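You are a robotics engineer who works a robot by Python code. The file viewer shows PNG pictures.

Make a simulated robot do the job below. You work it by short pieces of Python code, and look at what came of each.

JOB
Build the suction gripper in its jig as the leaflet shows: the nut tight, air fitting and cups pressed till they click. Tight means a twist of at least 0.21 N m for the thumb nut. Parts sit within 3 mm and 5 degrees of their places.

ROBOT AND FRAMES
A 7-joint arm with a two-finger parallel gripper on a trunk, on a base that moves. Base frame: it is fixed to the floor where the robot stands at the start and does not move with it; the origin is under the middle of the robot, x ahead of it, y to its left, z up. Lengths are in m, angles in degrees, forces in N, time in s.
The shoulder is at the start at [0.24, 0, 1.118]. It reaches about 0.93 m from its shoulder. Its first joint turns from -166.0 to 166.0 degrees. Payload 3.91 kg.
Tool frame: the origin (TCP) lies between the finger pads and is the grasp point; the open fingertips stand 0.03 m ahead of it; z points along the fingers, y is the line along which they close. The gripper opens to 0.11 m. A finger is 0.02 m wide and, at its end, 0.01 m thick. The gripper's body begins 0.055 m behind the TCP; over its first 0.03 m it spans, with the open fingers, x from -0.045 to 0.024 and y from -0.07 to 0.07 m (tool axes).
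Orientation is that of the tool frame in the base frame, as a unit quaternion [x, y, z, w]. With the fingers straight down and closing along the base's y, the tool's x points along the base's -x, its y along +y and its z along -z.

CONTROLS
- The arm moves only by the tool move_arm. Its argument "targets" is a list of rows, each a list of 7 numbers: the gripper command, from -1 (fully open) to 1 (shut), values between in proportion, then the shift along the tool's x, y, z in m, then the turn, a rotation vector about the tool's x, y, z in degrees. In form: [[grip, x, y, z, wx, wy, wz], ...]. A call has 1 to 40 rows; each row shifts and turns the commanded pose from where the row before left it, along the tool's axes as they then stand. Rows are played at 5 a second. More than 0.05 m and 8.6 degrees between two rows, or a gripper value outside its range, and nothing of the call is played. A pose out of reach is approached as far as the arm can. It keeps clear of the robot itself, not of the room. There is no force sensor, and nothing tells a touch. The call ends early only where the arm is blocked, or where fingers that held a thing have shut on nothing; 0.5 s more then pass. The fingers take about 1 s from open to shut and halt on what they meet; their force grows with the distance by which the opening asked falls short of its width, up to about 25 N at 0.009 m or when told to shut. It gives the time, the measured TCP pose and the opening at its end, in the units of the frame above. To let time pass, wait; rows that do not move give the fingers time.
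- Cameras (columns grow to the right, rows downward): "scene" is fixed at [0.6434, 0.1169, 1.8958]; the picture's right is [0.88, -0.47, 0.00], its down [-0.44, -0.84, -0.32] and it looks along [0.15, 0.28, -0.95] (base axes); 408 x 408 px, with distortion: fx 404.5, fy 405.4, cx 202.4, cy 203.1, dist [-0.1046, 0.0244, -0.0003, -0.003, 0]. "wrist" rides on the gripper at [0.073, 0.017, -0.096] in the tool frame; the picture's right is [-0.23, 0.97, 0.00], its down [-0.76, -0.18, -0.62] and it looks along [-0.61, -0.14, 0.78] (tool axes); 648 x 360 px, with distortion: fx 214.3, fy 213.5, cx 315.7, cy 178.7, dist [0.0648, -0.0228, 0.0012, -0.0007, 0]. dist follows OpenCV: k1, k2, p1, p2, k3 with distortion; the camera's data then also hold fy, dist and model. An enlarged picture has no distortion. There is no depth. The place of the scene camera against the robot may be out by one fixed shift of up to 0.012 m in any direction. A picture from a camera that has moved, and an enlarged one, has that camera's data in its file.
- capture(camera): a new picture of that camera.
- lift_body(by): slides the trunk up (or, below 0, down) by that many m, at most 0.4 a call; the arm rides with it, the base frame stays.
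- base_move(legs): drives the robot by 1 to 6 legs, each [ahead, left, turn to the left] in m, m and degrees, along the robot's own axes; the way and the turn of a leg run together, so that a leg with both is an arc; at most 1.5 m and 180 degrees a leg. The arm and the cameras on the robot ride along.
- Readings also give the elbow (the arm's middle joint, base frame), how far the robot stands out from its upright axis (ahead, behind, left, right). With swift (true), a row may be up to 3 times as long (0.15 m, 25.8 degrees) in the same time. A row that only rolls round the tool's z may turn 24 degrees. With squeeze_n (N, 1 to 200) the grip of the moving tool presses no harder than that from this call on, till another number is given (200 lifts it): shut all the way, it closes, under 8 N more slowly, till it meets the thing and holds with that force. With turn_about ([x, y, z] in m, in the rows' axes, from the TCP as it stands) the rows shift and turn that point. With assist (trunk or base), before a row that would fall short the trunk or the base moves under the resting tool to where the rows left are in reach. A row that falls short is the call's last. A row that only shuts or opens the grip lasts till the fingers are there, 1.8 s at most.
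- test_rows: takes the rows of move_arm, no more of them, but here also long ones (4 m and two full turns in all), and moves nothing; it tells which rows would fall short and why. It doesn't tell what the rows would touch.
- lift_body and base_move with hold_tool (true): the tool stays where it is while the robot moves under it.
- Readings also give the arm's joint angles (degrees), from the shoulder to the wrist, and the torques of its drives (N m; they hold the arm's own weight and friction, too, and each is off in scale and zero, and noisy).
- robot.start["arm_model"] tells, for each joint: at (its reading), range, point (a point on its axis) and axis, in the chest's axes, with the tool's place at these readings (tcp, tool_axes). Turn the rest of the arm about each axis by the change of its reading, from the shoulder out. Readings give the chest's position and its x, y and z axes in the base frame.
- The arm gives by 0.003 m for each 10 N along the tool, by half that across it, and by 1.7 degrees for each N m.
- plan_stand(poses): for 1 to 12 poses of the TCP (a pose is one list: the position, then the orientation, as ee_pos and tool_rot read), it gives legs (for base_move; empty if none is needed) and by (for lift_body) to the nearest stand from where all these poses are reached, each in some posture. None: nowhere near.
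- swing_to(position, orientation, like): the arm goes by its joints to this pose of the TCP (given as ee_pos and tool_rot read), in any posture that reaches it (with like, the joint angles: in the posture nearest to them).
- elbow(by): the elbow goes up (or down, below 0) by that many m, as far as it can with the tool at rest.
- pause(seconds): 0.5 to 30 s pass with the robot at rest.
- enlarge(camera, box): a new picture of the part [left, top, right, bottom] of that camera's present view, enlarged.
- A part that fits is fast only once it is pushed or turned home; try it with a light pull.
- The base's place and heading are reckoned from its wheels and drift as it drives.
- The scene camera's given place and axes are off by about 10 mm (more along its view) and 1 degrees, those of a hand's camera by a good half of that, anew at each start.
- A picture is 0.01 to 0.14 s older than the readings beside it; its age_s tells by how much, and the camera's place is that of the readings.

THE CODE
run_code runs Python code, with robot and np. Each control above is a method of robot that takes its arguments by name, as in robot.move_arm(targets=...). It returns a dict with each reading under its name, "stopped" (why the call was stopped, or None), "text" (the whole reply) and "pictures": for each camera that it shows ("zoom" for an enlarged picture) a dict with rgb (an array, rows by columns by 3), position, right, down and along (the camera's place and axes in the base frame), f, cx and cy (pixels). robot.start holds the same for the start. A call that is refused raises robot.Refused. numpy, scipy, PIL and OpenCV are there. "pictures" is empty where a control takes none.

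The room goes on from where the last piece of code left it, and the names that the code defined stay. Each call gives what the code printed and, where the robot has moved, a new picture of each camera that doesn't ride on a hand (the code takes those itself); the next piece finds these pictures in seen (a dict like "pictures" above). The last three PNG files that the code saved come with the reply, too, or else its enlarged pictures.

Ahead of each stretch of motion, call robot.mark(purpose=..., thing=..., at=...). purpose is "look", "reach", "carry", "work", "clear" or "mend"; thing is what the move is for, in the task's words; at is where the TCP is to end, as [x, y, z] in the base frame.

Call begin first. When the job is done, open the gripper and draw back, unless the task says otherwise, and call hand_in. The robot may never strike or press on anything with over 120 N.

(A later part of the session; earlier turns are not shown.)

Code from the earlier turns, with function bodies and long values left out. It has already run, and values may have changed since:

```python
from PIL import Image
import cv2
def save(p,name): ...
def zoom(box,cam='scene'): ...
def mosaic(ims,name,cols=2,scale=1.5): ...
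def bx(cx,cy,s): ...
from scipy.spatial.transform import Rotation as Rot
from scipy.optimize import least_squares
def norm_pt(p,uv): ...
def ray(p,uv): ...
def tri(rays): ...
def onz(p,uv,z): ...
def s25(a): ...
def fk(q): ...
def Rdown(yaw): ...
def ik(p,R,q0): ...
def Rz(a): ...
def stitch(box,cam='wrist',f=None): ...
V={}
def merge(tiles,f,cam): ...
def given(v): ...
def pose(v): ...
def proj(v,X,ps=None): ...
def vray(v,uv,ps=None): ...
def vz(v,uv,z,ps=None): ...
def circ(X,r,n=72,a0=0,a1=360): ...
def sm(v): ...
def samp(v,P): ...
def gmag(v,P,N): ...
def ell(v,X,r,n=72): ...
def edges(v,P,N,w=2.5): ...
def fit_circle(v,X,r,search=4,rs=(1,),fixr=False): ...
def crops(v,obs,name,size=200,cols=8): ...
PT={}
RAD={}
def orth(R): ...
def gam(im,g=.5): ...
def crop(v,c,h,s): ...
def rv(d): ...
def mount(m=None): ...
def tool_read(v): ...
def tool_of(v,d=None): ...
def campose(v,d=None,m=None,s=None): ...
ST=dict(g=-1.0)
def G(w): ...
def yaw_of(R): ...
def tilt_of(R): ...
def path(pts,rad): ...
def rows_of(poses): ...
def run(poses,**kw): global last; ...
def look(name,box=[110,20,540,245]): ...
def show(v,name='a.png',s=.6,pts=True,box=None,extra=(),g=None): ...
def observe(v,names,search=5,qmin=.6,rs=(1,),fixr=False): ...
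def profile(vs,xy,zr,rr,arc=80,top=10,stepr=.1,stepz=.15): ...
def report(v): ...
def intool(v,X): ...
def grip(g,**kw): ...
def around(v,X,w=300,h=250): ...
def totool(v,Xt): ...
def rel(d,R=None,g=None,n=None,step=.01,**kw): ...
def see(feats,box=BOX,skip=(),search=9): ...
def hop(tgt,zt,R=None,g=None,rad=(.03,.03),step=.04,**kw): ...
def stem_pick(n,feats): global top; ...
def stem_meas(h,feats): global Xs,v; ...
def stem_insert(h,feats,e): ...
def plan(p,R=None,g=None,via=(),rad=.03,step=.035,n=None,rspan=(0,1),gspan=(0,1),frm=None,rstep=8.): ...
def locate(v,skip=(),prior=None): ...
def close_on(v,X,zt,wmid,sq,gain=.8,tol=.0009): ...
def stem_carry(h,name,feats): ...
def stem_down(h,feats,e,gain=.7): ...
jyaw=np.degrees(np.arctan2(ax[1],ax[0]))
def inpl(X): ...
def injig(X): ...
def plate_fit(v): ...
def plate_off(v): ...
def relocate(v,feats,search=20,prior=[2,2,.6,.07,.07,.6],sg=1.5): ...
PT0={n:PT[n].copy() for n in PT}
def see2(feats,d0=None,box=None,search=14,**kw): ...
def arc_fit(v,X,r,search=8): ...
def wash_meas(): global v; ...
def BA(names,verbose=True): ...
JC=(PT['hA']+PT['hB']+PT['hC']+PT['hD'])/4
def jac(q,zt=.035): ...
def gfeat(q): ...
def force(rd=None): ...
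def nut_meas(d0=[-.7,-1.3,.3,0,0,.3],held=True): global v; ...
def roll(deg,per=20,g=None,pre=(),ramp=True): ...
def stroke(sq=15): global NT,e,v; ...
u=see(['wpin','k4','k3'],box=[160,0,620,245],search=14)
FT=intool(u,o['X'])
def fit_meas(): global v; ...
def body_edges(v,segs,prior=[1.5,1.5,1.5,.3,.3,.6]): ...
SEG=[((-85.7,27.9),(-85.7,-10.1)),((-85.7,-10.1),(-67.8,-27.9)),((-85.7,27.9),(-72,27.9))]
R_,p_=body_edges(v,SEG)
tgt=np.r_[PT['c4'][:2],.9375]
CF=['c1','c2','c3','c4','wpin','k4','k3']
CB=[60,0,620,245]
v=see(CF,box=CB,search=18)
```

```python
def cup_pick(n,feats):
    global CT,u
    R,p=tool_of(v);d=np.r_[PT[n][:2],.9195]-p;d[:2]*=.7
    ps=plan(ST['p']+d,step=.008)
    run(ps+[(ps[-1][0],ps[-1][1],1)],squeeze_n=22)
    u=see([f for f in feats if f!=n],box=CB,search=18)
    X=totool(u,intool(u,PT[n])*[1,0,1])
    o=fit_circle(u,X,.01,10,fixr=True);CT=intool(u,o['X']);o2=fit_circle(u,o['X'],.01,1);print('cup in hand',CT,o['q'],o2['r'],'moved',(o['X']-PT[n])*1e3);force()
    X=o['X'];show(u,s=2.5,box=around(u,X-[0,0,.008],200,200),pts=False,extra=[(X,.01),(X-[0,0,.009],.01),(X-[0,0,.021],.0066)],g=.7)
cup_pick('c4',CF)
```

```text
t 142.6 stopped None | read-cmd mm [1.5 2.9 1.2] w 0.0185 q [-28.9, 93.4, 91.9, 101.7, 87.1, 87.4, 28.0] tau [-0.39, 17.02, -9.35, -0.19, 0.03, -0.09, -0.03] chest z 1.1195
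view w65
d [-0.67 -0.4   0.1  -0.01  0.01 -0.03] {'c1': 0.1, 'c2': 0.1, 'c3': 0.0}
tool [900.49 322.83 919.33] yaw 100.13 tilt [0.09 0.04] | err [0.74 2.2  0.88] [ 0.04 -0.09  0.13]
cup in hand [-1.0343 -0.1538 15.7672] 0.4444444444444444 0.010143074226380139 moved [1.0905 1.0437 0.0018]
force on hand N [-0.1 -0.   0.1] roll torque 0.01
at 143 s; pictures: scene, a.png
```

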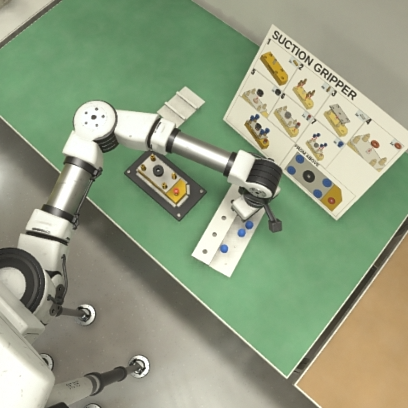

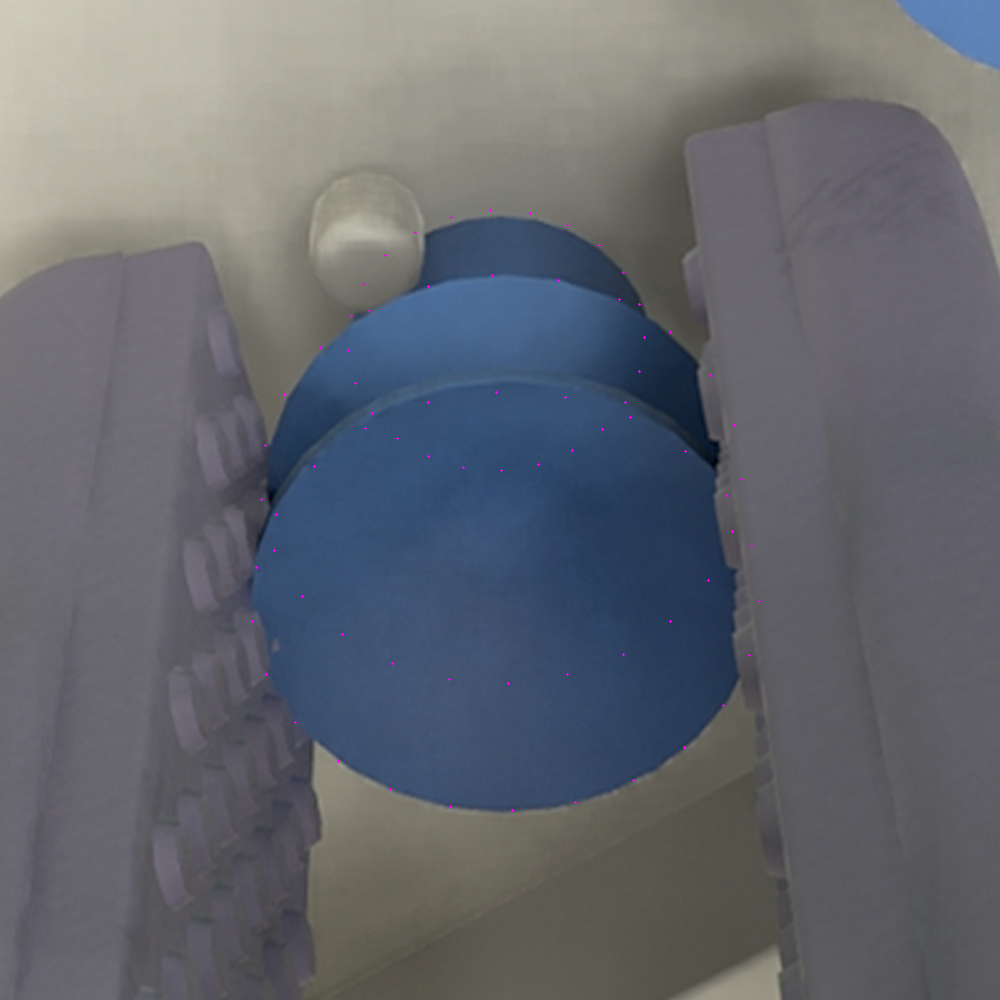

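```python
def cup_pts(X,tilt,z,r,a):
    return X+(np.c_[r*np.cos(a),r*np.sin(a),z+0*a]*1e-3)@rv([tilt[0],tilt[1],0]).T
def cup_edges(v,X,tilt,M,w,held):
    C=pose(v)[1];a0=np.arctan2(C[1]-X[1],C[0]-X[0]);out=[]
    arcs=[(0,[(-40,40),(125,250)] if held else [(-60,60),(110,250)]),(1,[(-42,42)]),(2,[(-45,45)])]
    for i,aa in arcs:
        for lo,hi in aa:
            a=a0+np.radians(np.arange(lo,hi+1,3.));P=proj(v,cup_pts(X,tilt,*M[i],a));T=np.gradient(P,axis=0);N=np.c_[T[:,1],-T[:,0]];N/=np.linalg.norm(N,axis=1)[:,None]
            E,ok,g=edges(v,P,N,w);out.append((i,a[ok],E[ok],N[ok],.3 if (i==0 and lo<0) else 1))
    return out
M=np.array([[0,10.],[-9,10],[-21,6.6]])
use=[('w15','c2'),('w15','c3'),('w19','c4'),('w19','c3'),('w19','c2'),('w33','c3'),('w39','c2'),('w39','c1'),('w39','c3'),('w64','c1')]
for w_ in (4,2.5):
    ed=[(k,n,cup_edges(V[k],PT[n],(0,0),M,w_,False)) for k,n in use]
    s=least_squares(lambda m:np.concatenate([wt*((proj(V[k],cup_pts(PT[n],(0,0),*m.reshape(3,2)[i],a))-E)*N).sum(1) for k,n,es in ed for i,a,E,N,wt in es]),M.ravel(),loss='cauchy',f_scale=.5);M=s.x.reshape(3,2)
print(M,np.median(np.abs(s.fun)))
def cup_fit(v,X,tilt=(0,0),held=True,zs=1.,ws=(7,4,2.5),name='a.png',ts=3.):
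    X0=np.array(X);x=np.r_[0,0,0,tilt]
    for w_ in ws:
        es=cup_edges(v,X0+x[:3]*1e-3,x[3:],M,w_,held)
        def f(x):
            e=np.concatenate([wt*((proj(v,cup_pts(X0+x[:3]*1e-3,x[3:],*M[i],a))-E)*N).sum(1) for i,a,E,N,wt in es])/.5
            return np.r_[np.sign(e)*np.sqrt(np.log1p(e*e)) if w_<5 else e*.3,x[2]/zs,x[3:]/ts]
        s=least_squares(f,x);x=s.x
    X=X0+x[:3]*1e-3;ax=rv([*x[3:],0])[:,2];R,p=tool_of(v)
    top,bot=intool(v,X),intool(v,X-ax*.021);print('cup top',top.round(2),'bottom',bot.round(2),'tilt',x[3:].round(2),'+-',np.sqrt(np.diag(np.linalg.inv(s.jac.T@s.jac))).round(2),'med',np.median(np.abs(s.fun)).round(2))
    if name:
        bb=[int(a) for a in around(v,X-[0,0,.012],200,220)];im=show(v,None,s=2.2,box=bb,pts=False,g=.7)
        for z,r in M:
            for q in (proj(v,cup_pts(X,x[3:],z,r,np.radians(np.arange(0,360,10))))-bb[:2])*2.2: cv2.circle(im,(int(round(q[0])),int(round(q[1]))),1,(255,0,255),-1)
        Image.fromarray(im).save(name)
    return top,bot
cup_fit(V['w64'],PT['c4'],held=False,name='b.png')
CT,CBo=cup_fit(u,totool(u,CT))
```

```text
[[  0.0011   9.9785]
 [ -9.0655   9.7778]
 [-20.5219   6.7819]] 0.10567560882274384
cup top [ 0.62  0.08 34.6 ] bottom [ 0.58  0.06 55.6 ] tilt [ 0.17 -0.13] +- [0.02 0.05 0.08 0.08 0.12] med 0.28
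cup top [-0.55 -0.04 15.37] bottom [-1.17 -0.08 36.36] tilt [1.71 0.11] +- [0.02 0.04 0.06 0.07 0.15] med 0.22
at 143 s; pictures: b.png, a.png
```

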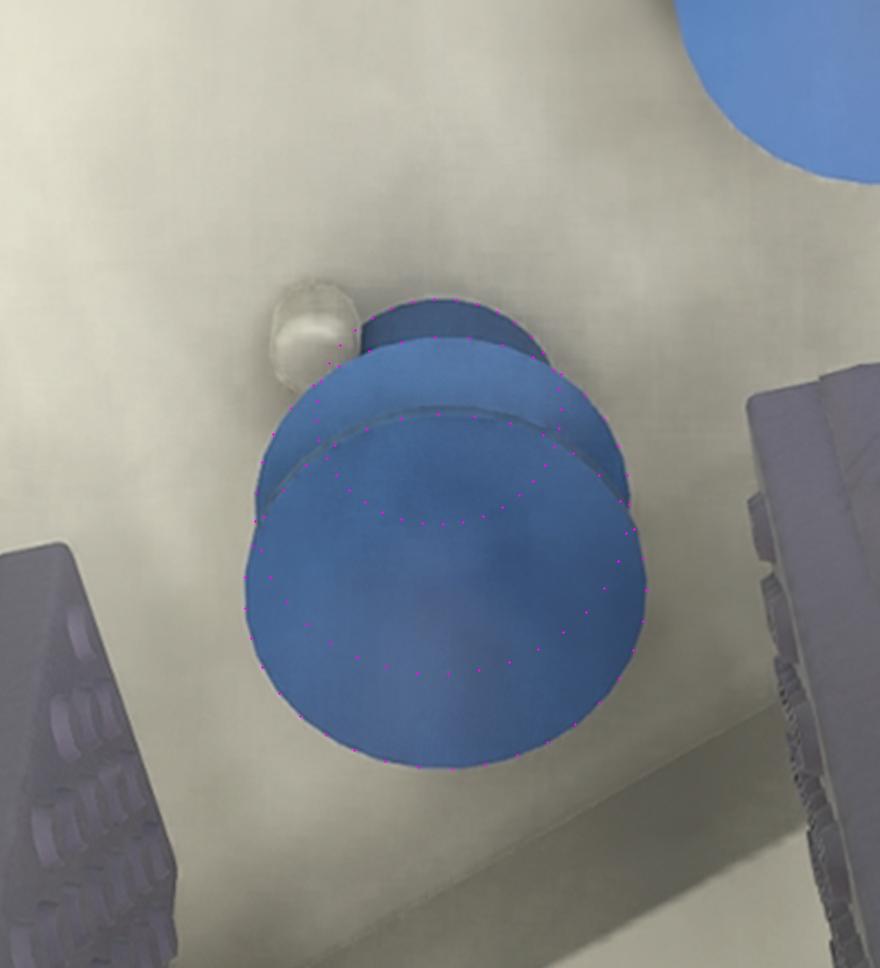

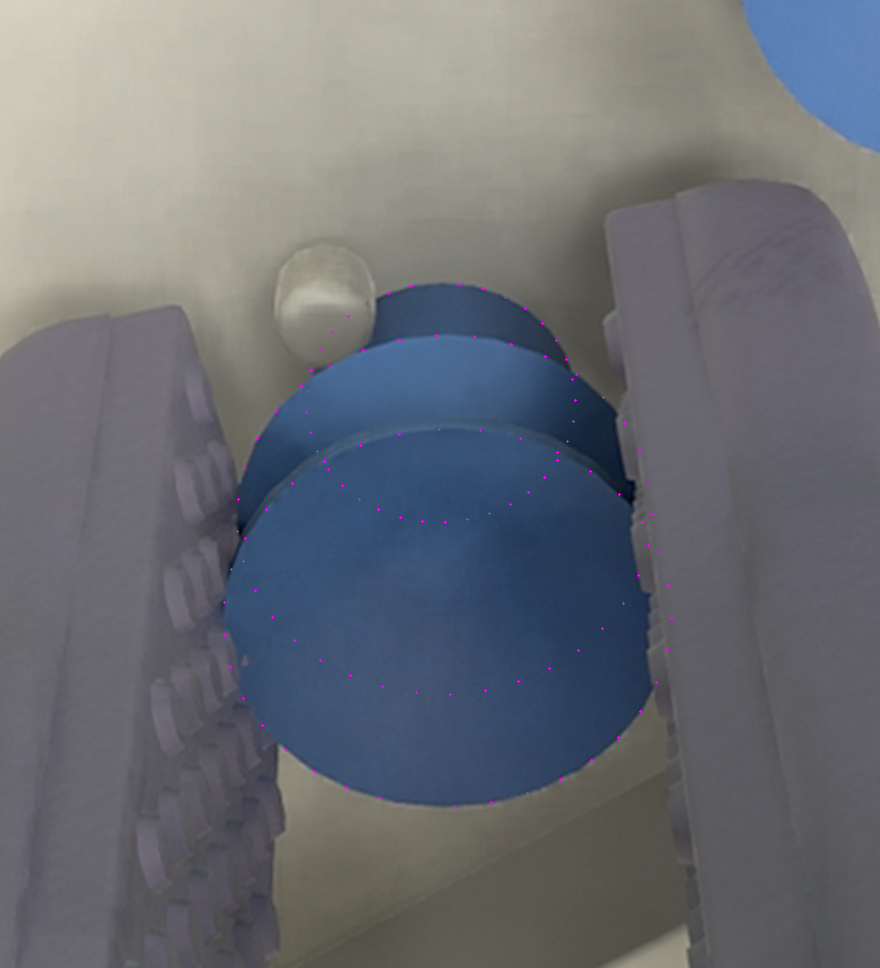

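```python
for h in 'ABCD': PT['u'+h]=PT['s'+h]-[0,0,.0065];RAD['u'+h]=.00478
PT['nh']=PT['stud']+[0,0,.0061];RAD['nh']=.00433
for n in ['t1','t2','t3','t4','p0','p1','p2','p3','p4','wash','nut','nuth','fit']:
    PT0[n]=PT.pop(n)
def upright(yaw,top,bot):
    a=(bot-top)/np.linalg.norm(bot-top);w=np.cross(a,[0,0,1.])
    return Rdown(yaw)@Rot.from_rotvec(w).as_matrix() if np.linalg.norm(w)>.009 else Rdown(yaw)
def arc_xy(v,X,r,lo=-70,hi=70,search=16):
    C=pose(v)[1];a=np.arctan2(C[1]-X[1],C[0]-X[0])+np.radians(np.arange(lo,hi+1,3.));X=np.array(X)
    def PN(X):
        P=proj(v,cup_pts(X,(0,0),0,r*1e3,a));T=np.gradient(P,axis=0);N=np.c_[T[:,1],-T[:,0]];return P,N/np.linalg.norm(N,axis=1)[:,None]
    g=np.arange(-search,search+.1,1.);D=np.stack(np.meshgrid(g,g),-1).reshape(-1,2);P,N=PN(X)
    X=vz(v,proj(v,X)+D[np.sqrt(np.minimum(gmag(v,P[None]+D[:,None],N[None]),60)).mean(1).argmax()],X[2])
    for it in range(2):
        P,N=PN(X);E,ok,g=edges(v,P,N,2.5)
        s=least_squares(lambda x:((PN(X+np.r_[x,0]*1e-3)[0]-E)*N).sum(1)[ok],[0,0],loss='cauchy',f_scale=.4);X=X+np.r_[s.x,0]*1e-3
    return X,(np.abs(s.fun)<.7).sum()/len(a)
def cup_carry(h,yaw,name,eb,zt=1.005):
    Rc=upright(yaw,CT,CBo);tgt=PT['s'+h]+[0,0,.004]-Rc@CBo*1e-3
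    robot.mark(purpose='carry',thing=name,at=list(tgt-[0,0,.0105]))
    run(hop(tgt-np.array(eb)*1e-3,zt,R=Rc,rad=(.055,.018),rspan=(.15,.9)))
def cup_meas(h,feats,d0=[-.6,-.6,0,0,0,.4]):
    global v,CT,CBo
    v=see2(feats,d0,box=[60,0,590,245],sg=1.)
    ax=tool_of(v)[0]@(CT-CBo);ax/=np.linalg.norm(ax)
    CT,CBo=cup_fit(v,totool(v,CT),np.degrees([-ax[1],ax[0]]),name=None,zs=.5)
    e=(totool(v,CBo)-PT['s'+h])*1e3;print('bottom-nipple',e.round(2));force()
    show(v,s=1.6,box=around(v,PT['s'+h],330,330),extra=[(np.r_[PT['s'+h][:2],.9185],.0066)],g=.8);return e
cup_carry('B',110,'first cup',[0,1.2,.6])
e=cup_meas('B',['sA','sC','sD']);show(v,'b.png',s=.5);
```

```text
t 146.1 stopped None | read-cmd mm [1.6 1.6 0.9] w 0.0185 q [-73.1, 94.1, 81.3, 118.8, 81.2, 94.4, 43.9] tau [-0.73, 14.97, -9.06, -0.45, -0.13, -0.01, -0.01] chest z 1.1177
view w66
d [-1.74 -1.04  0.01 -0.    0.    0.02] {'sA': 0.1}
tool [741.83 563.28 983.31] yaw 110.3 tilt [ 0.71 -1.4 ] | err [-0.55  1.08  0.61] [ 0.2  -0.23  0.31]
d [-1.74 -1.04  0.01 -0.    0.    0.02] {'sA': 0.1}
tool [741.82 563.28 983.31] yaw 110.3 tilt [ 0.71 -1.4 ] | err [-0.55  1.08  0.61] [ 0.2  -0.23  0.31]
cup top [-0.5  -0.04 15.28] bottom [-1.1  -0.01 36.27] tilt [ 0.11 -0.05] +- [0.02 0.04 0.06 0.07 0.13] med 0.24
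bottom-nipple [-0.45 -0.08  4.11]
force on hand N [ 0.4  0.7 -1.2] roll torque 0.03
at 146 s; pictures: scene, a.png, b.png
```

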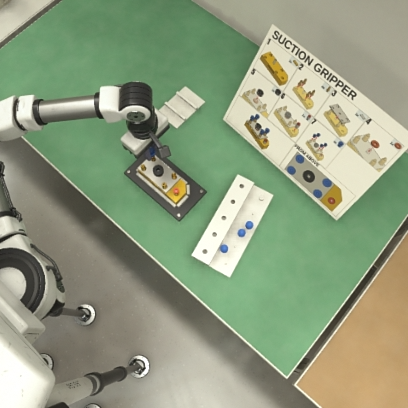

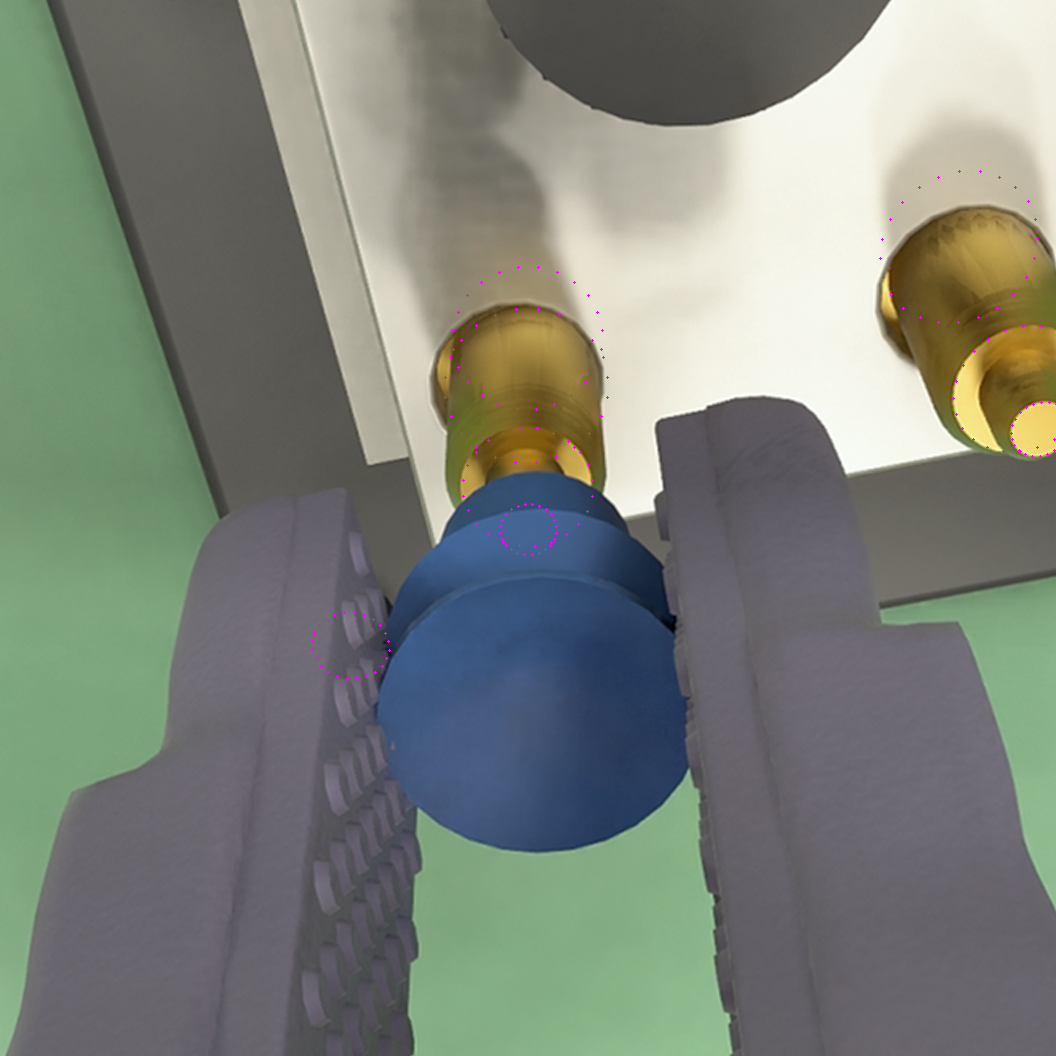

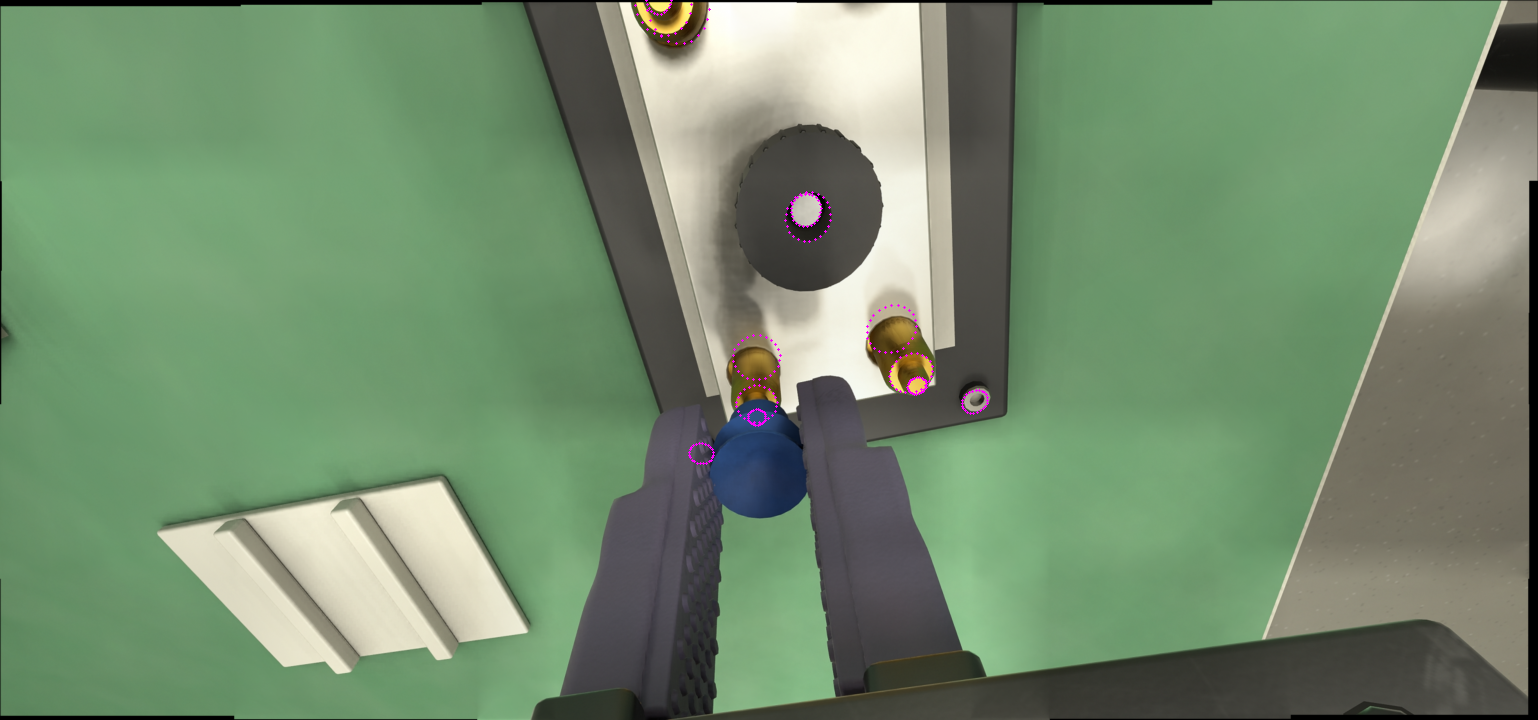

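```python
relocate(v,['sA','stud','nh'],5,sg=.7)
for h in 'AB':
    X,q_=arc_xy(v,PT['u'+h],RAD['u'+h],-90,90,4);print(h,(X-PT['u'+h])*1e3,q_)
dB=(X-PT['uB'])*1e3
e=(totool(v,CBo)-PT['sB'])*1e3-dB;print(e)
```

```text
d [-1.78 -0.97 -0.04  0.01  0.01  0.12] {'sA': 0.0, 'stud': 0.9, 'nh': 0.9}
tool [741.79 563.35 983.26] yaw 110.4 tilt [ 0.71 -1.39] | err [-0.58  1.15  0.55] [ 0.21 -0.22  0.4 ]
A [0.0298 0.0024 0.    ] 1.0
B [ 0.1314 -0.0726  0.    ] 0.9672131147540983
[-0.6189  0.073   4.0472]
at 146 s; pictures: none, as the robot has not moved
```

```python
def cup_start(e,gain=.8,depth=3.):
    q=ST['p']+np.r_[-e[:2]*gain,-(e[2]-1.2)]*1e-3
    run([(q,ST['R'],1)]+plan(q-[0,0,(1.2+depth)*1e-3],step=.0025,frm=(q,ST['R'],1)))
cup_start(e)
FB=['sA','stud','nh'];DB2=[-1.3,-.8,0,0,0,.15]
e=cup_meas('B',FB,DB2)
```

```text
t 147.0 stopped None | read-cmd mm [1.1 1.9 1.5] w 0.0185 q [-73.0, 93.7, 82.0, 118.9, 81.9, 93.9, 43.9] tau [-0.51, 14.23, -8.69, -0.27, -0.01, -0.15, -0.06] chest z 1.1177
view w67
d [-1.62 -1.07  0.46  0.    0.01  0.13] {'sA': 0.5, 'stud': 0.7, 'nh': 1.0}
tool [742.63 563.43 977.05] yaw 110.42 tilt [ 0.69 -1.41] | err [-0.24  1.29  1.4 ] [ 0.19 -0.2   0.42]
d [-1.62 -1.07  0.46  0.    0.01  0.13] {'sA': 0.5, 'stud': 0.7, 'nh': 1.0}
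tool [742.63 563.43 977.05] yaw 110.42 tilt [ 0.69 -1.41] | err [-0.24  1.29  1.4 ] [ 0.19 -0.2   0.42]
cup top [-0.48 -0.05 15.26] bottom [-1.07  0.02 36.25] tilt [0.02 0.04] +- [0.02 0.04 0.06 0.08 0.14] med 0.28
bottom-nipple [ 0.32  0.03 -2.14]
force on hand N [-0.4  0.7  0.6] roll torque -0.02
at 147 s; pictures: scene, a.png
```

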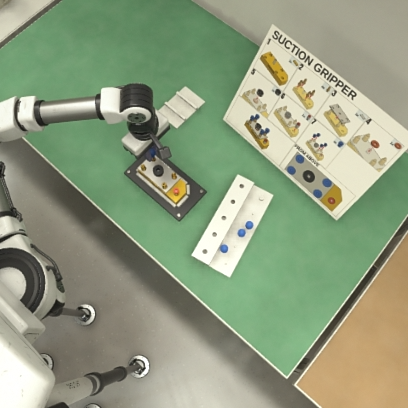

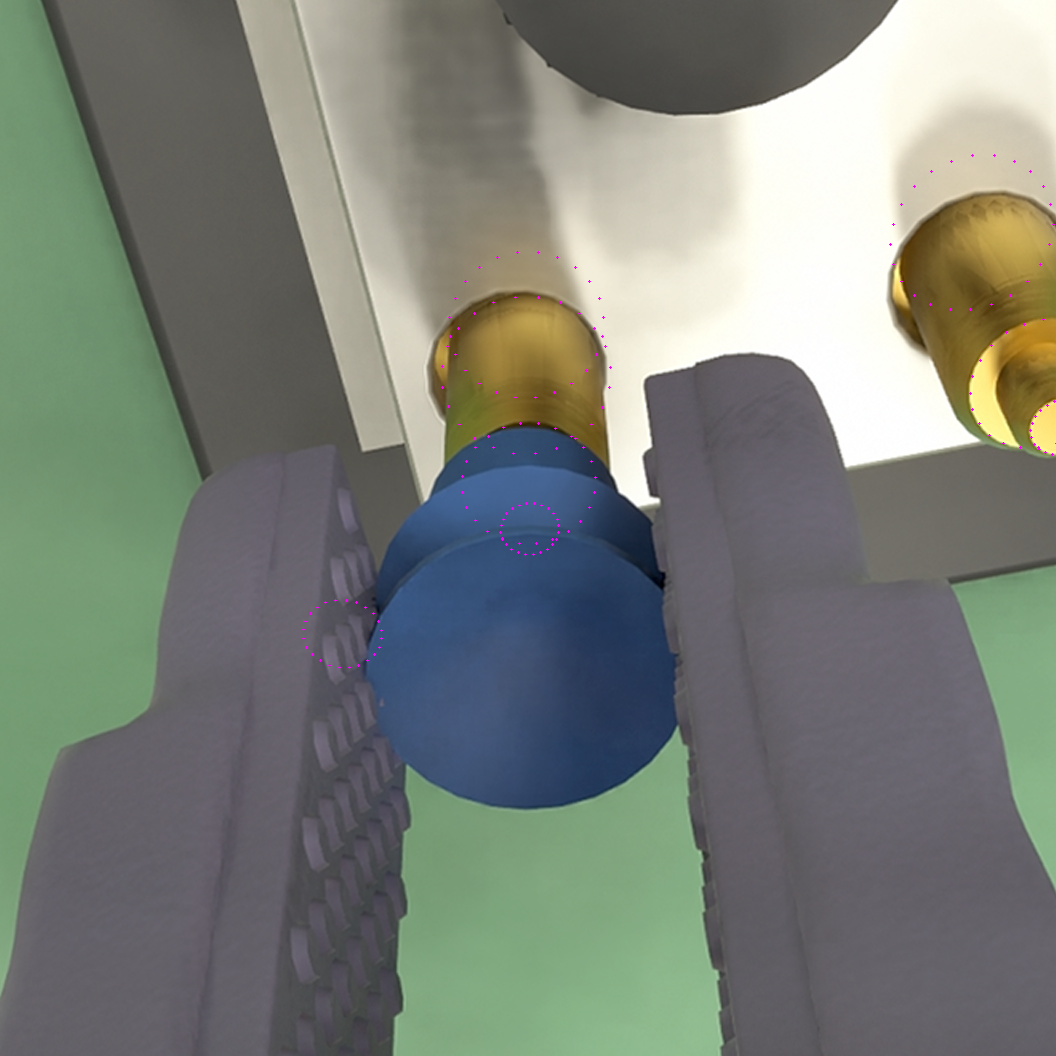

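```python
robot.mark(purpose='work',thing='first cup',at=list(ST['p']-[0,0,.0035]))
rel([-.1,0,-9.5],step=.003)
e=cup_meas('B',FB,DB2)
```

```text
t 148.1 stopped None | read-cmd mm [0.6 1.7 6.3] w 0.0185 q [-73.1, 93.3, 82.7, 119.0, 82.6, 93.5, 43.9] tau [-0.44, 11.81, -4.21, 0.36, 0.15, -0.28, -0.06] chest z 1.1183
view w68
d [-1.42 -0.34  0.61  0.    0.01  0.13] {'sA': 0.6, 'stud': 0.8, 'nh': 1.2}
tool [742.25 563.32 972.12] yaw 110.42 tilt [ 0.84 -1.52] | err [-0.51  1.18  5.97] [ 0.08 -0.36  0.43]
d [-1.42 -0.34  0.61  0.    0.01  0.13] {'sA': 0.6, 'stud': 0.8, 'nh': 1.2}
tool [742.26 563.32 972.12] yaw 110.42 tilt [ 0.84 -1.52] | err [-0.51  1.18  5.96] [ 0.08 -0.36  0.43]
cup top [-0.49 -0.04 15.28] bottom [-1.1  -0.01 36.27] tilt [ 0.01 -0.19] +- [0.02 0.04 0.06 0.07 0.12] med 0.24
bottom-nipple [ 0.07 -0.11 -7.09]
force on hand N [-1.3  0.6 13.2] roll torque -0.02
at 148 s; pictures: scene, a.png
```

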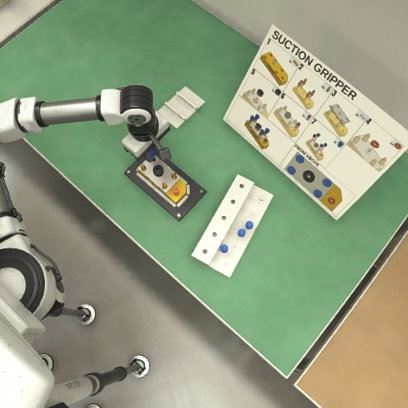

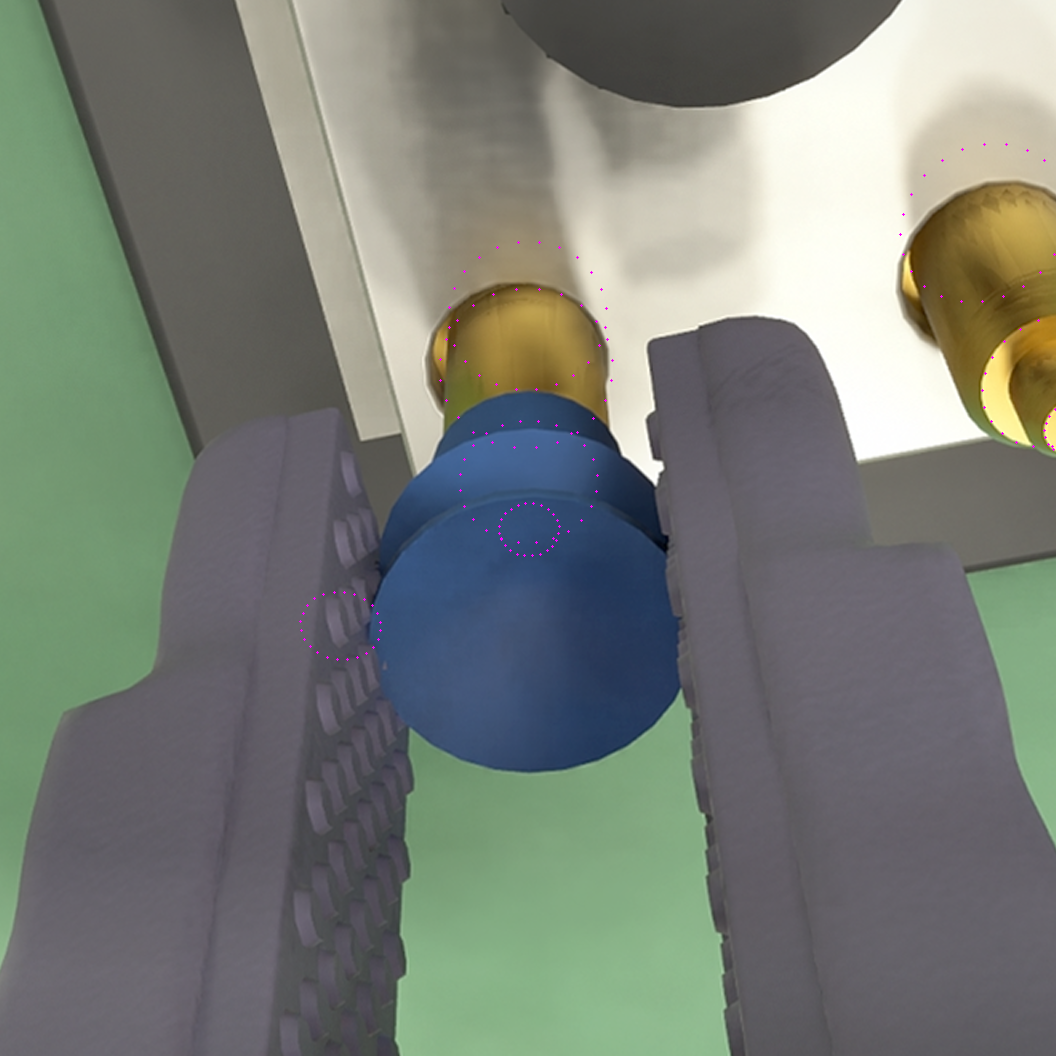

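```python
rel([0,0,6.2],step=.0035)
e=cup_meas('B',FB,DB2)
```

```text
t 148.8 stopped None | read-cmd mm [0.7 1.7 0.2] w 0.0185 q [-73.1, 93.4, 82.6, 119.0, 82.4, 93.5, 43.9] tau [-0.33, 15.06, -9.03, -0.36, -0.16, -0.03, -0.04] chest z 1.1175
view w69
d [-1.43 -0.32  0.57  0.    0.01  0.13] {'sA': 0.6, 'stud': 0.8, 'nh': 1.1}
tool [742.36 563.35 972.16] yaw 110.42 tilt [ 0.73 -1.56] | err [-0.41  1.21 -0.19] [ 0.04 -0.25  0.42]
d [-1.43 -0.32  0.57  0.    0.01  0.13] {'sA': 0.6, 'stud': 0.8, 'nh': 1.1}
tool [742.36 563.35 972.16] yaw 110.42 tilt [ 0.73 -1.56] | err [-0.41  1.21 -0.19] [ 0.04 -0.25  0.42]
cup top [-0.49 -0.04 15.27] bottom [-1.1  -0.01 36.26] tilt [-0.03 -0.08] +- [0.02 0.04 0.06 0.07 0.12] med 0.22
bottom-nipple [ 0.1  -0.11 -7.04]
force on hand N [ 0.3  0.9 -1.2] roll torque -0.0
at 149 s; pictures: scene, a.png
```

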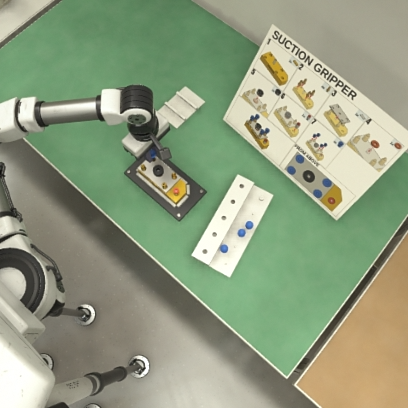

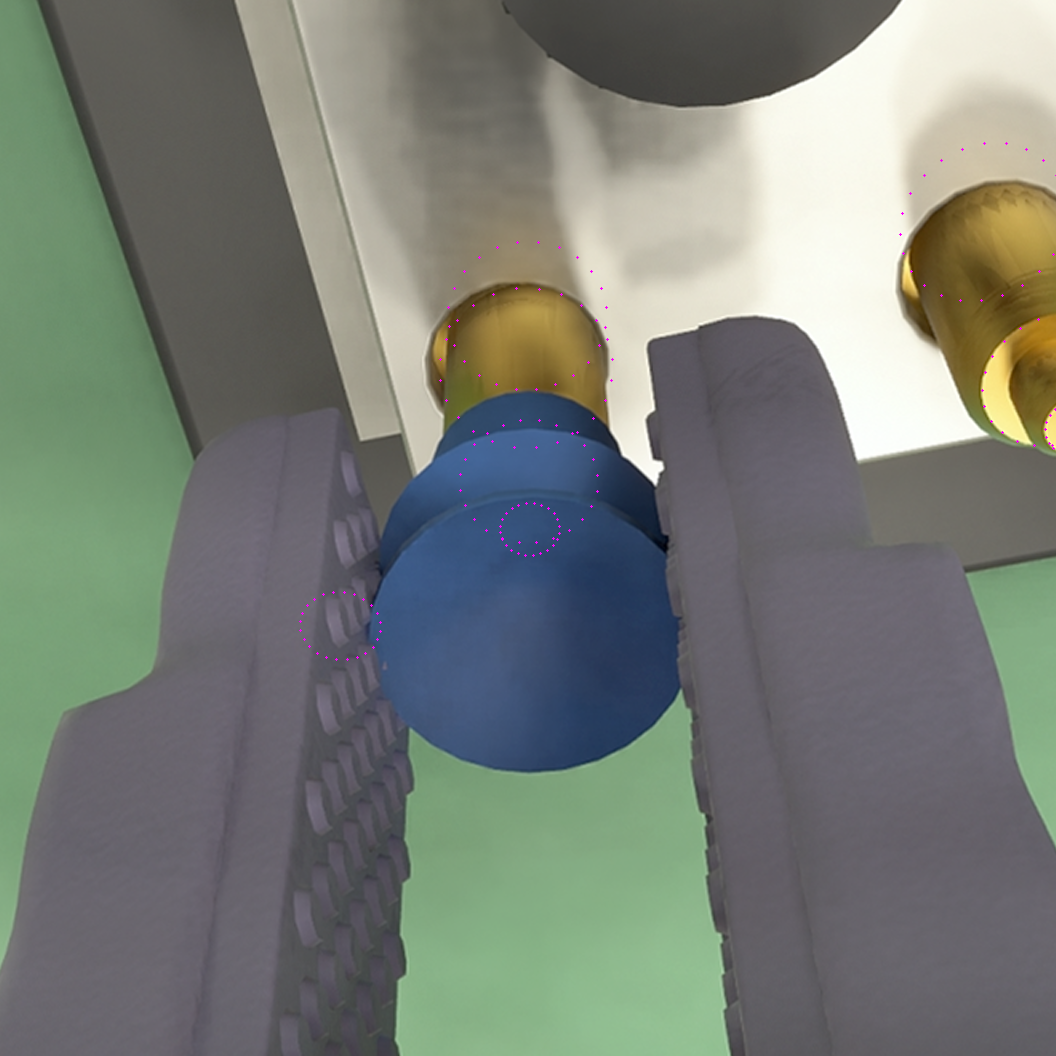

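```python
run([(ST['p']+[0,0,.0009],ST['R'],1)])
e=cup_meas('B',FB,DB2)
```

```text
t 149.1 stopped None | read-cmd mm [ 0.7  1.7 -0.7] w 0.0185 q [-73.1, 93.4, 82.6, 119.0, 82.4, 93.5, 43.9] tau [-0.36, 15.66, -9.95, -0.46, -0.21, 0.02, -0.03] chest z 1.1176
view w70
d [-1.42 -0.32  0.57  0.    0.01  0.13] {'sA': 0.6, 'stud': 0.8, 'nh': 1.1}
tool [742.36 563.35 972.17] yaw 110.41 tilt [ 0.72 -1.56] | err [-0.4   1.21 -1.09] [ 0.04 -0.24  0.42]
d [-1.42 -0.32  0.57  0.    0.01  0.13] {'sA': 0.6, 'stud': 0.8, 'nh': 1.1}
tool [742.36 563.35 972.17] yaw 110.42 tilt [ 0.72 -1.56] | err [-0.4   1.21 -1.09] [ 0.04 -0.24  0.42]
cup top [-0.49 -0.04 15.28] bottom [-1.1  -0.01 36.27] tilt [-0.04 -0.07] +- [0.02 0.04 0.06 0.07 0.12] med 0.21
bottom-nipple [ 0.1  -0.11 -7.04]
force on hand N [ 0.7  1.  -3.9] roll torque 0.01
at 149 s; pictures: scene, a.png
```

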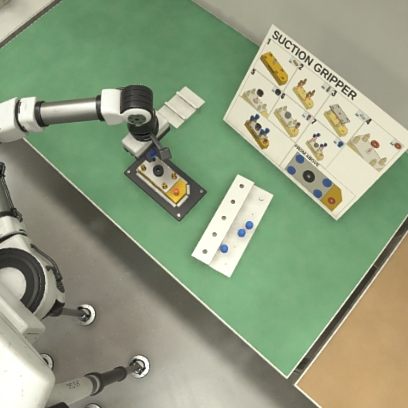

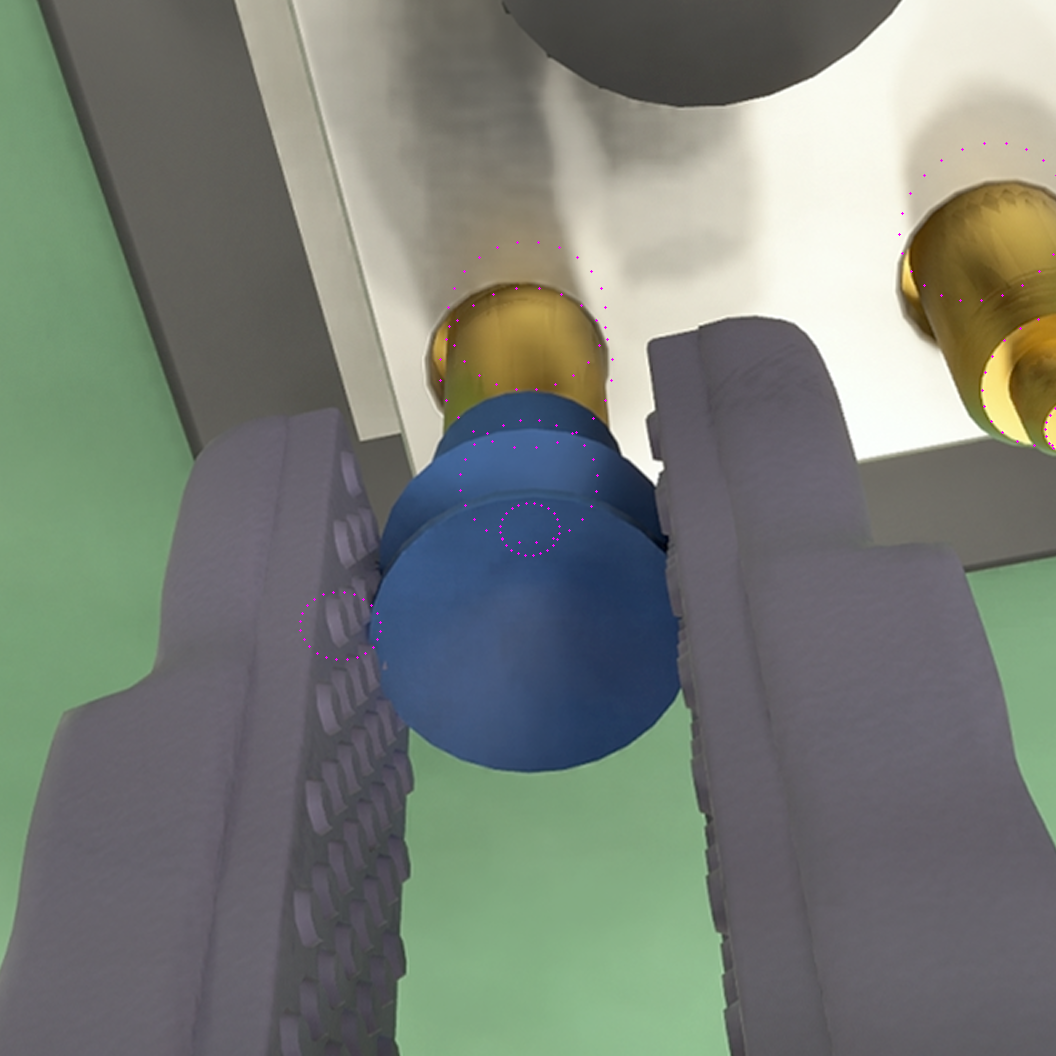

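```python
def cup_next(prev,name,n,yaw,eb,feats):
    global v
    robot.mark(purpose='clear',thing=prev,at=list(np.r_[ST['p'][:2],1.005]))
    grip(G(.031))
    tgt=np.r_[PT[n][:2],.9375]
    robot.mark(purpose='reach',thing=name,at=list(np.r_[tgt[:2],.92]))
    run(hop(tgt-np.array(eb)*1e-3,1.006,R=Rdown(yaw),rad=(.018,.05),rspan=(.08,.9)))
    v=see(feats,box=CB,search=18);print(intool(v,PT[n]));show(v,s=.5)
PT0['c4']=PT.pop('c4')
CF=['c1','c2','c3','k3','k4']
cup_next('first cup','second cup','c1',122.5,[0,2,.6],CF)
```

```text
t 149.9 stopped None | read-cmd mm [0.4 2.  0.3] w 0.0316 q [-73.1, 93.5, 82.5, 119.1, 82.3, 93.6, 43.8] tau [-0.31, 14.74, -8.77, -0.82, -0.08, -0.06, -0.02] chest z 1.1178
t 153.4 stopped None | read-cmd mm [ 2.3  1.9 -1.1] w 0.0316 q [-31.9, 99.4, 91.3, 122.5, 82.8, 83.8, -12.1] tau [-0.89, 13.91, -8.62, -0.52, 0.05, -0.16, 0.0] chest z 1.1177
view w71
d [-0.66  0.15  0.72  0.01 -0.04  0.04] {'c1': 0.2, 'c2': 0.3, 'c3': 0.3}
tool [793.75 270.28 936.46] yaw 122.67 tilt [ 0.08 -0.07] | err [ 0.99  2.38 -0.44] [-0.07 -0.08  0.17]
[-0.2758  1.0606 32.842 ]
at 153 s; pictures: scene, a.png
```

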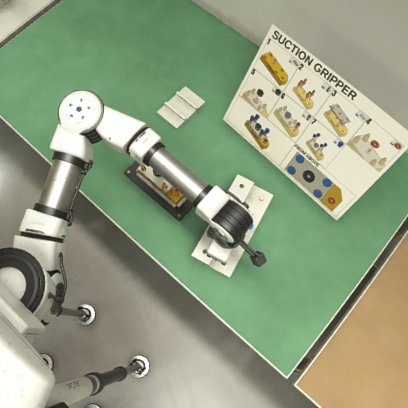

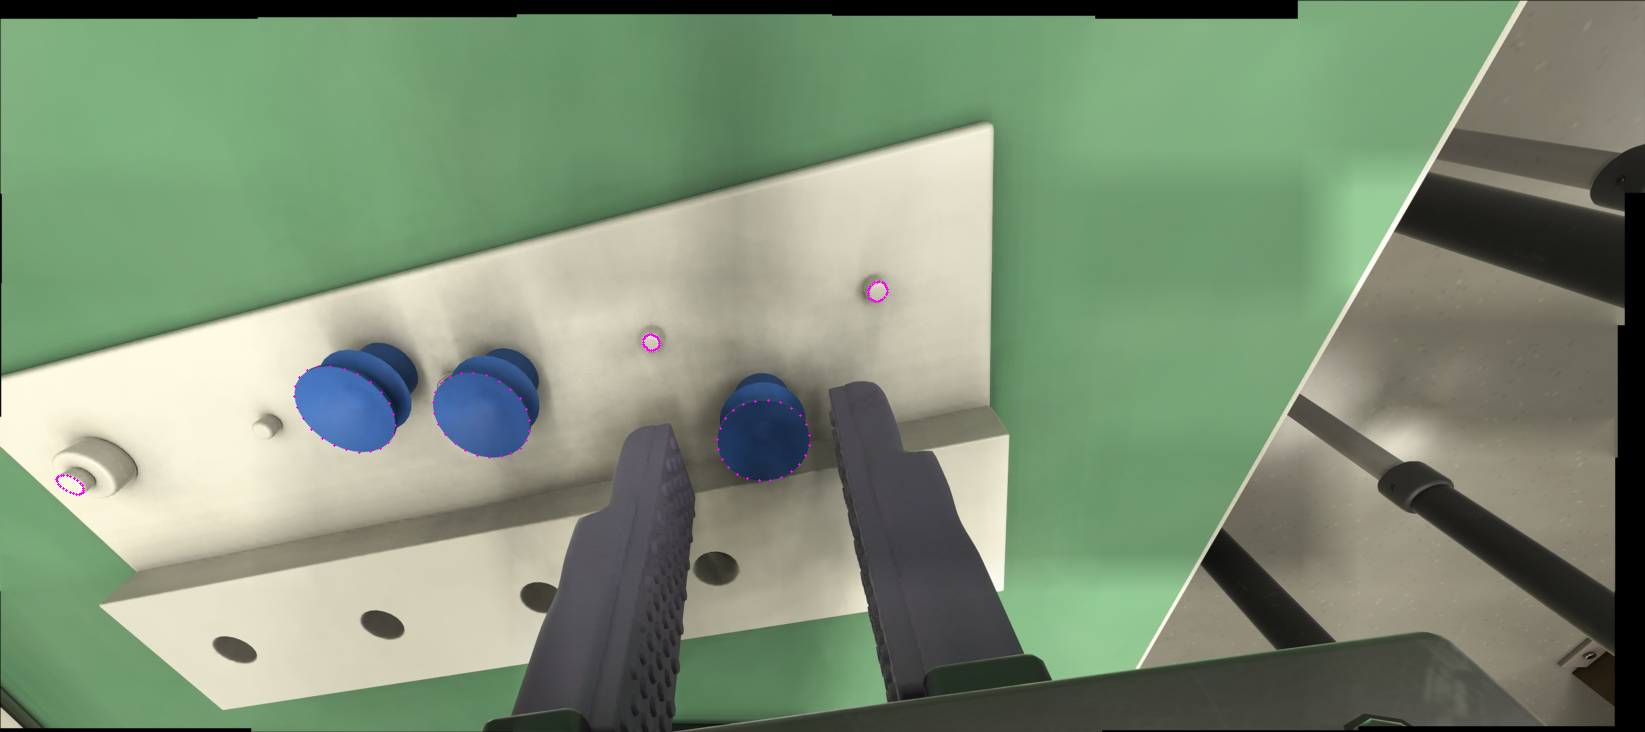

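```python
print('step edge in tool',[intool(v,vz(v,np.array(a)*2,.897)).round(1) for a in [(1008,436),(100,605)]])
def cup_pick(n,feats):
    global CT,CBo,u
    R,p=tool_of(v);d=np.r_[PT[n][:2],.9195]-p;d[:2]*=.7;d[2]=.9195-.0007-ST['p'][2]
    ps=plan(ST['p']+d,step=.008)
    run(ps+[(ps[-1][0],ps[-1][1],1)],squeeze_n=22)
    u=see([f for f in feats if f!=n],box=CB,search=18)
    X=totool(u,intool(u,PT[n])*[1,0,1])
    o=fit_circle(u,X,.01,10,fixr=True);print('moved',(o['X']-PT[n])*1e3);force()
    CT,CBo=cup_fit(u,o['X'])
cup_pick('c1',CF)
```

```text
step edge in tool [array([-15.1,  54.9,  39.4]), array([ -13.7, -193.4,   39.5])]
t 155.5 stopped None | read-cmd mm [-0.6  1.   0.8] w 0.0187 q [-31.6, 98.2, 93.5, 122.8, 85.0, 82.5, -12.7] tau [-0.54, 14.2, -8.43, -0.46, 0.0, -0.11, -0.04] chest z 1.1177
view w72
d [ 0.76  0.62 -0.14 -0.    0.01  0.02] {'c2': 0.3, 'c3': 0.2}
tool [792.55 269.25 919.08] yaw 122.63 tilt [ 0.05 -0.04] | err [0.49 1.62 0.28] [-0.04 -0.05  0.13]
moved [-0.4593 -0.0118 -0.0002]
force on hand N [0.  0.1 0.3] roll torque -0.0
cup top [-0.31 -0.08 14.92] bottom [-0.32  0.22 35.91] tilt [-0.47  0.65] +- [0.03 0.04 0.06 0.08 0.12] med 0.2
at 156 s; pictures: scene, a.png
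```

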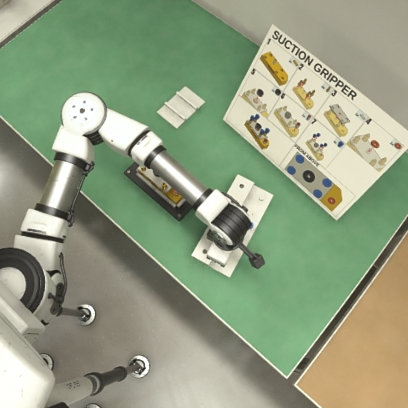

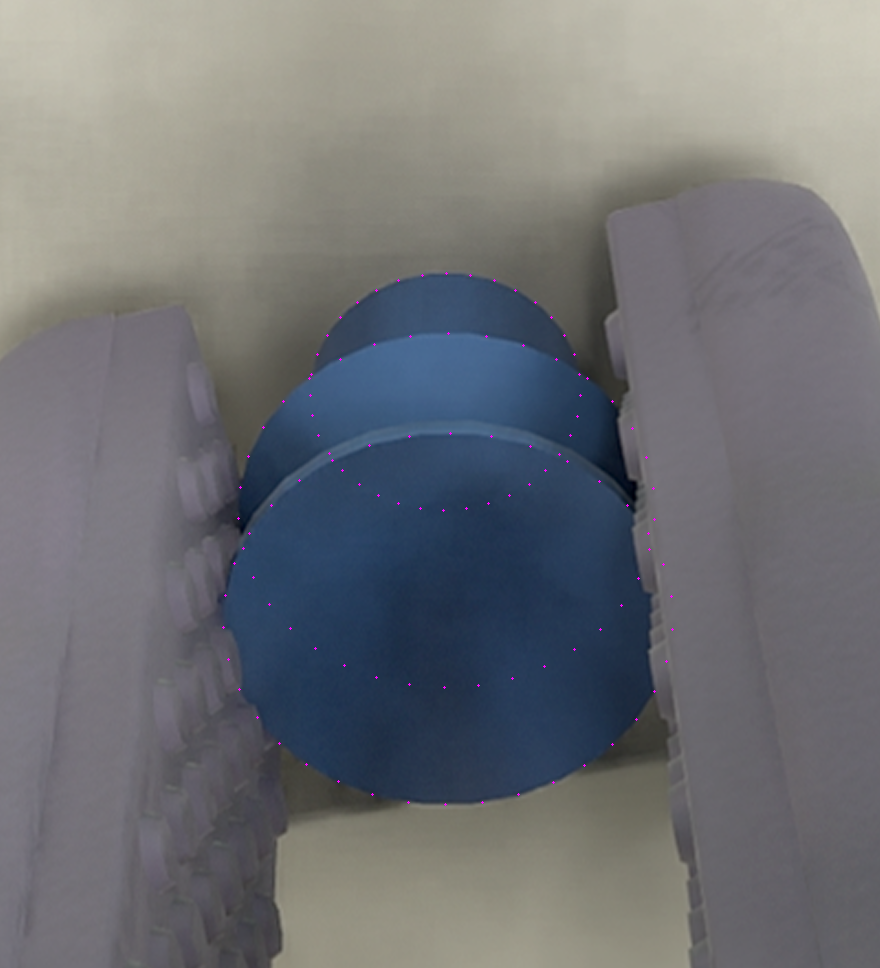

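```python
PT0['c1']=PT.pop('c1')
def cup_meas(h,scr,ref,hover=False):
    global v,CT,CBo,REF
    v=see2(scr,[-.3,0,0,0,0,0],box=[30,0,620,245],sg=.6,prior=[1,1,.7,.06,.06,.08])
    ax=tool_of(v)[0]@(CT-CBo);ax/=np.linalg.norm(ax)
    CT,CBo=cup_fit(v,totool(v,CT),np.degrees([-ax[1],ax[0]]),name=None,zs=.5)
    sh={}
    for n in ref:
        o=fit_circle(v,PT[n]+[0,.0008,0],RAD[n],14)
        if o and o['q']>.6: sh[n]=(o['X']-PT[n])*1e3
    print('ref shifts',sh)
    if hover:
        m=np.mean(list(sh.values()),0) if sh else np.zeros(3)
        X,q_=arc_xy(v,PT['u'+h]+m*1e-3,RAD['u'+h],-85,85,7);dh=(X-PT['u'+h])*1e3;print('shoulder',dh,q_);REF={n:dh-sh[n] for n in sh};REF['abs']=dh
    else:
        c=[sh[n]+REF[n] for n in sh if n in REF];dh=np.mean(c,0) if c else REF['abs']
    e=(totool(v,CBo)-PT['s'+h])*1e3-dh;print('bottom-nipple',e.round(2));force()
    show(v,s=1.4,box=around(v,PT['s'+h],330,330),pts=False,extra=[(PT['u'+h]+dh*1e-3,RAD['u'+h])],g=.8);return e
PT['fh']=PT['h5']+[0,0,.0204];RAD['fh']=.00293
KS=['k1','k2','k3','k4']
cup_carry('D',115,'second cup',[0,1.2,.6],zt=1.0)
e=cup_meas('D',KS,['sC','fh'],True)
```

```text
t 158.3 stopped None | read-cmd mm [ 0.7  3.3 -0.6] w 0.0187 q [-64.0, 97.4, 83.1, 121.7, 81.0, 91.5, 27.0] tau [-0.1, 13.98, -8.58, -0.75, 0.07, -0.1, -0.07] chest z 1.1177
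view w73
d [-0.96  0.07  0.63  0.02  0.01 -0.12] {'k1': 0.4, 'k2': 0.2, 'k4': 0.3}
tool [767.86 494.46 981.38] yaw 115.39 tilt [0.92 0.45] | err [-0.27  3.79 -0.83] [ 0.11 -0.16  0.39]
d [-0.97  0.08  0.63  0.02  0.01 -0.12] {'k1': 0.4, 'k2': 0.2, 'k4': 0.3}
tool [767.86 494.46 981.38] yaw 115.39 tilt [0.92 0.45] | err [-0.27  3.79 -0.83] [ 0.11 -0.16  0.39]
cup top [-0.24 -0.06 14.83] bottom [-0.23  0.27 35.83] tilt [ 0.03 -0.12] +- [0.03 0.04 0.06 0.07 0.13] med 0.17
ref shifts {'sC': array([-0.1893,  0.0613,  0.    ]), 'fh': array([-0.2546,  0.2152,  0.    ])}
shoulder [-0.163  -0.0828  0.    ] 0.9824561403508771
bottom-nipple [-0.02  2.64  2.66]
force on hand N [-0.4 -0.1  0.3] roll torque -0.03
at 158 s; pictures: scene, a.png
```

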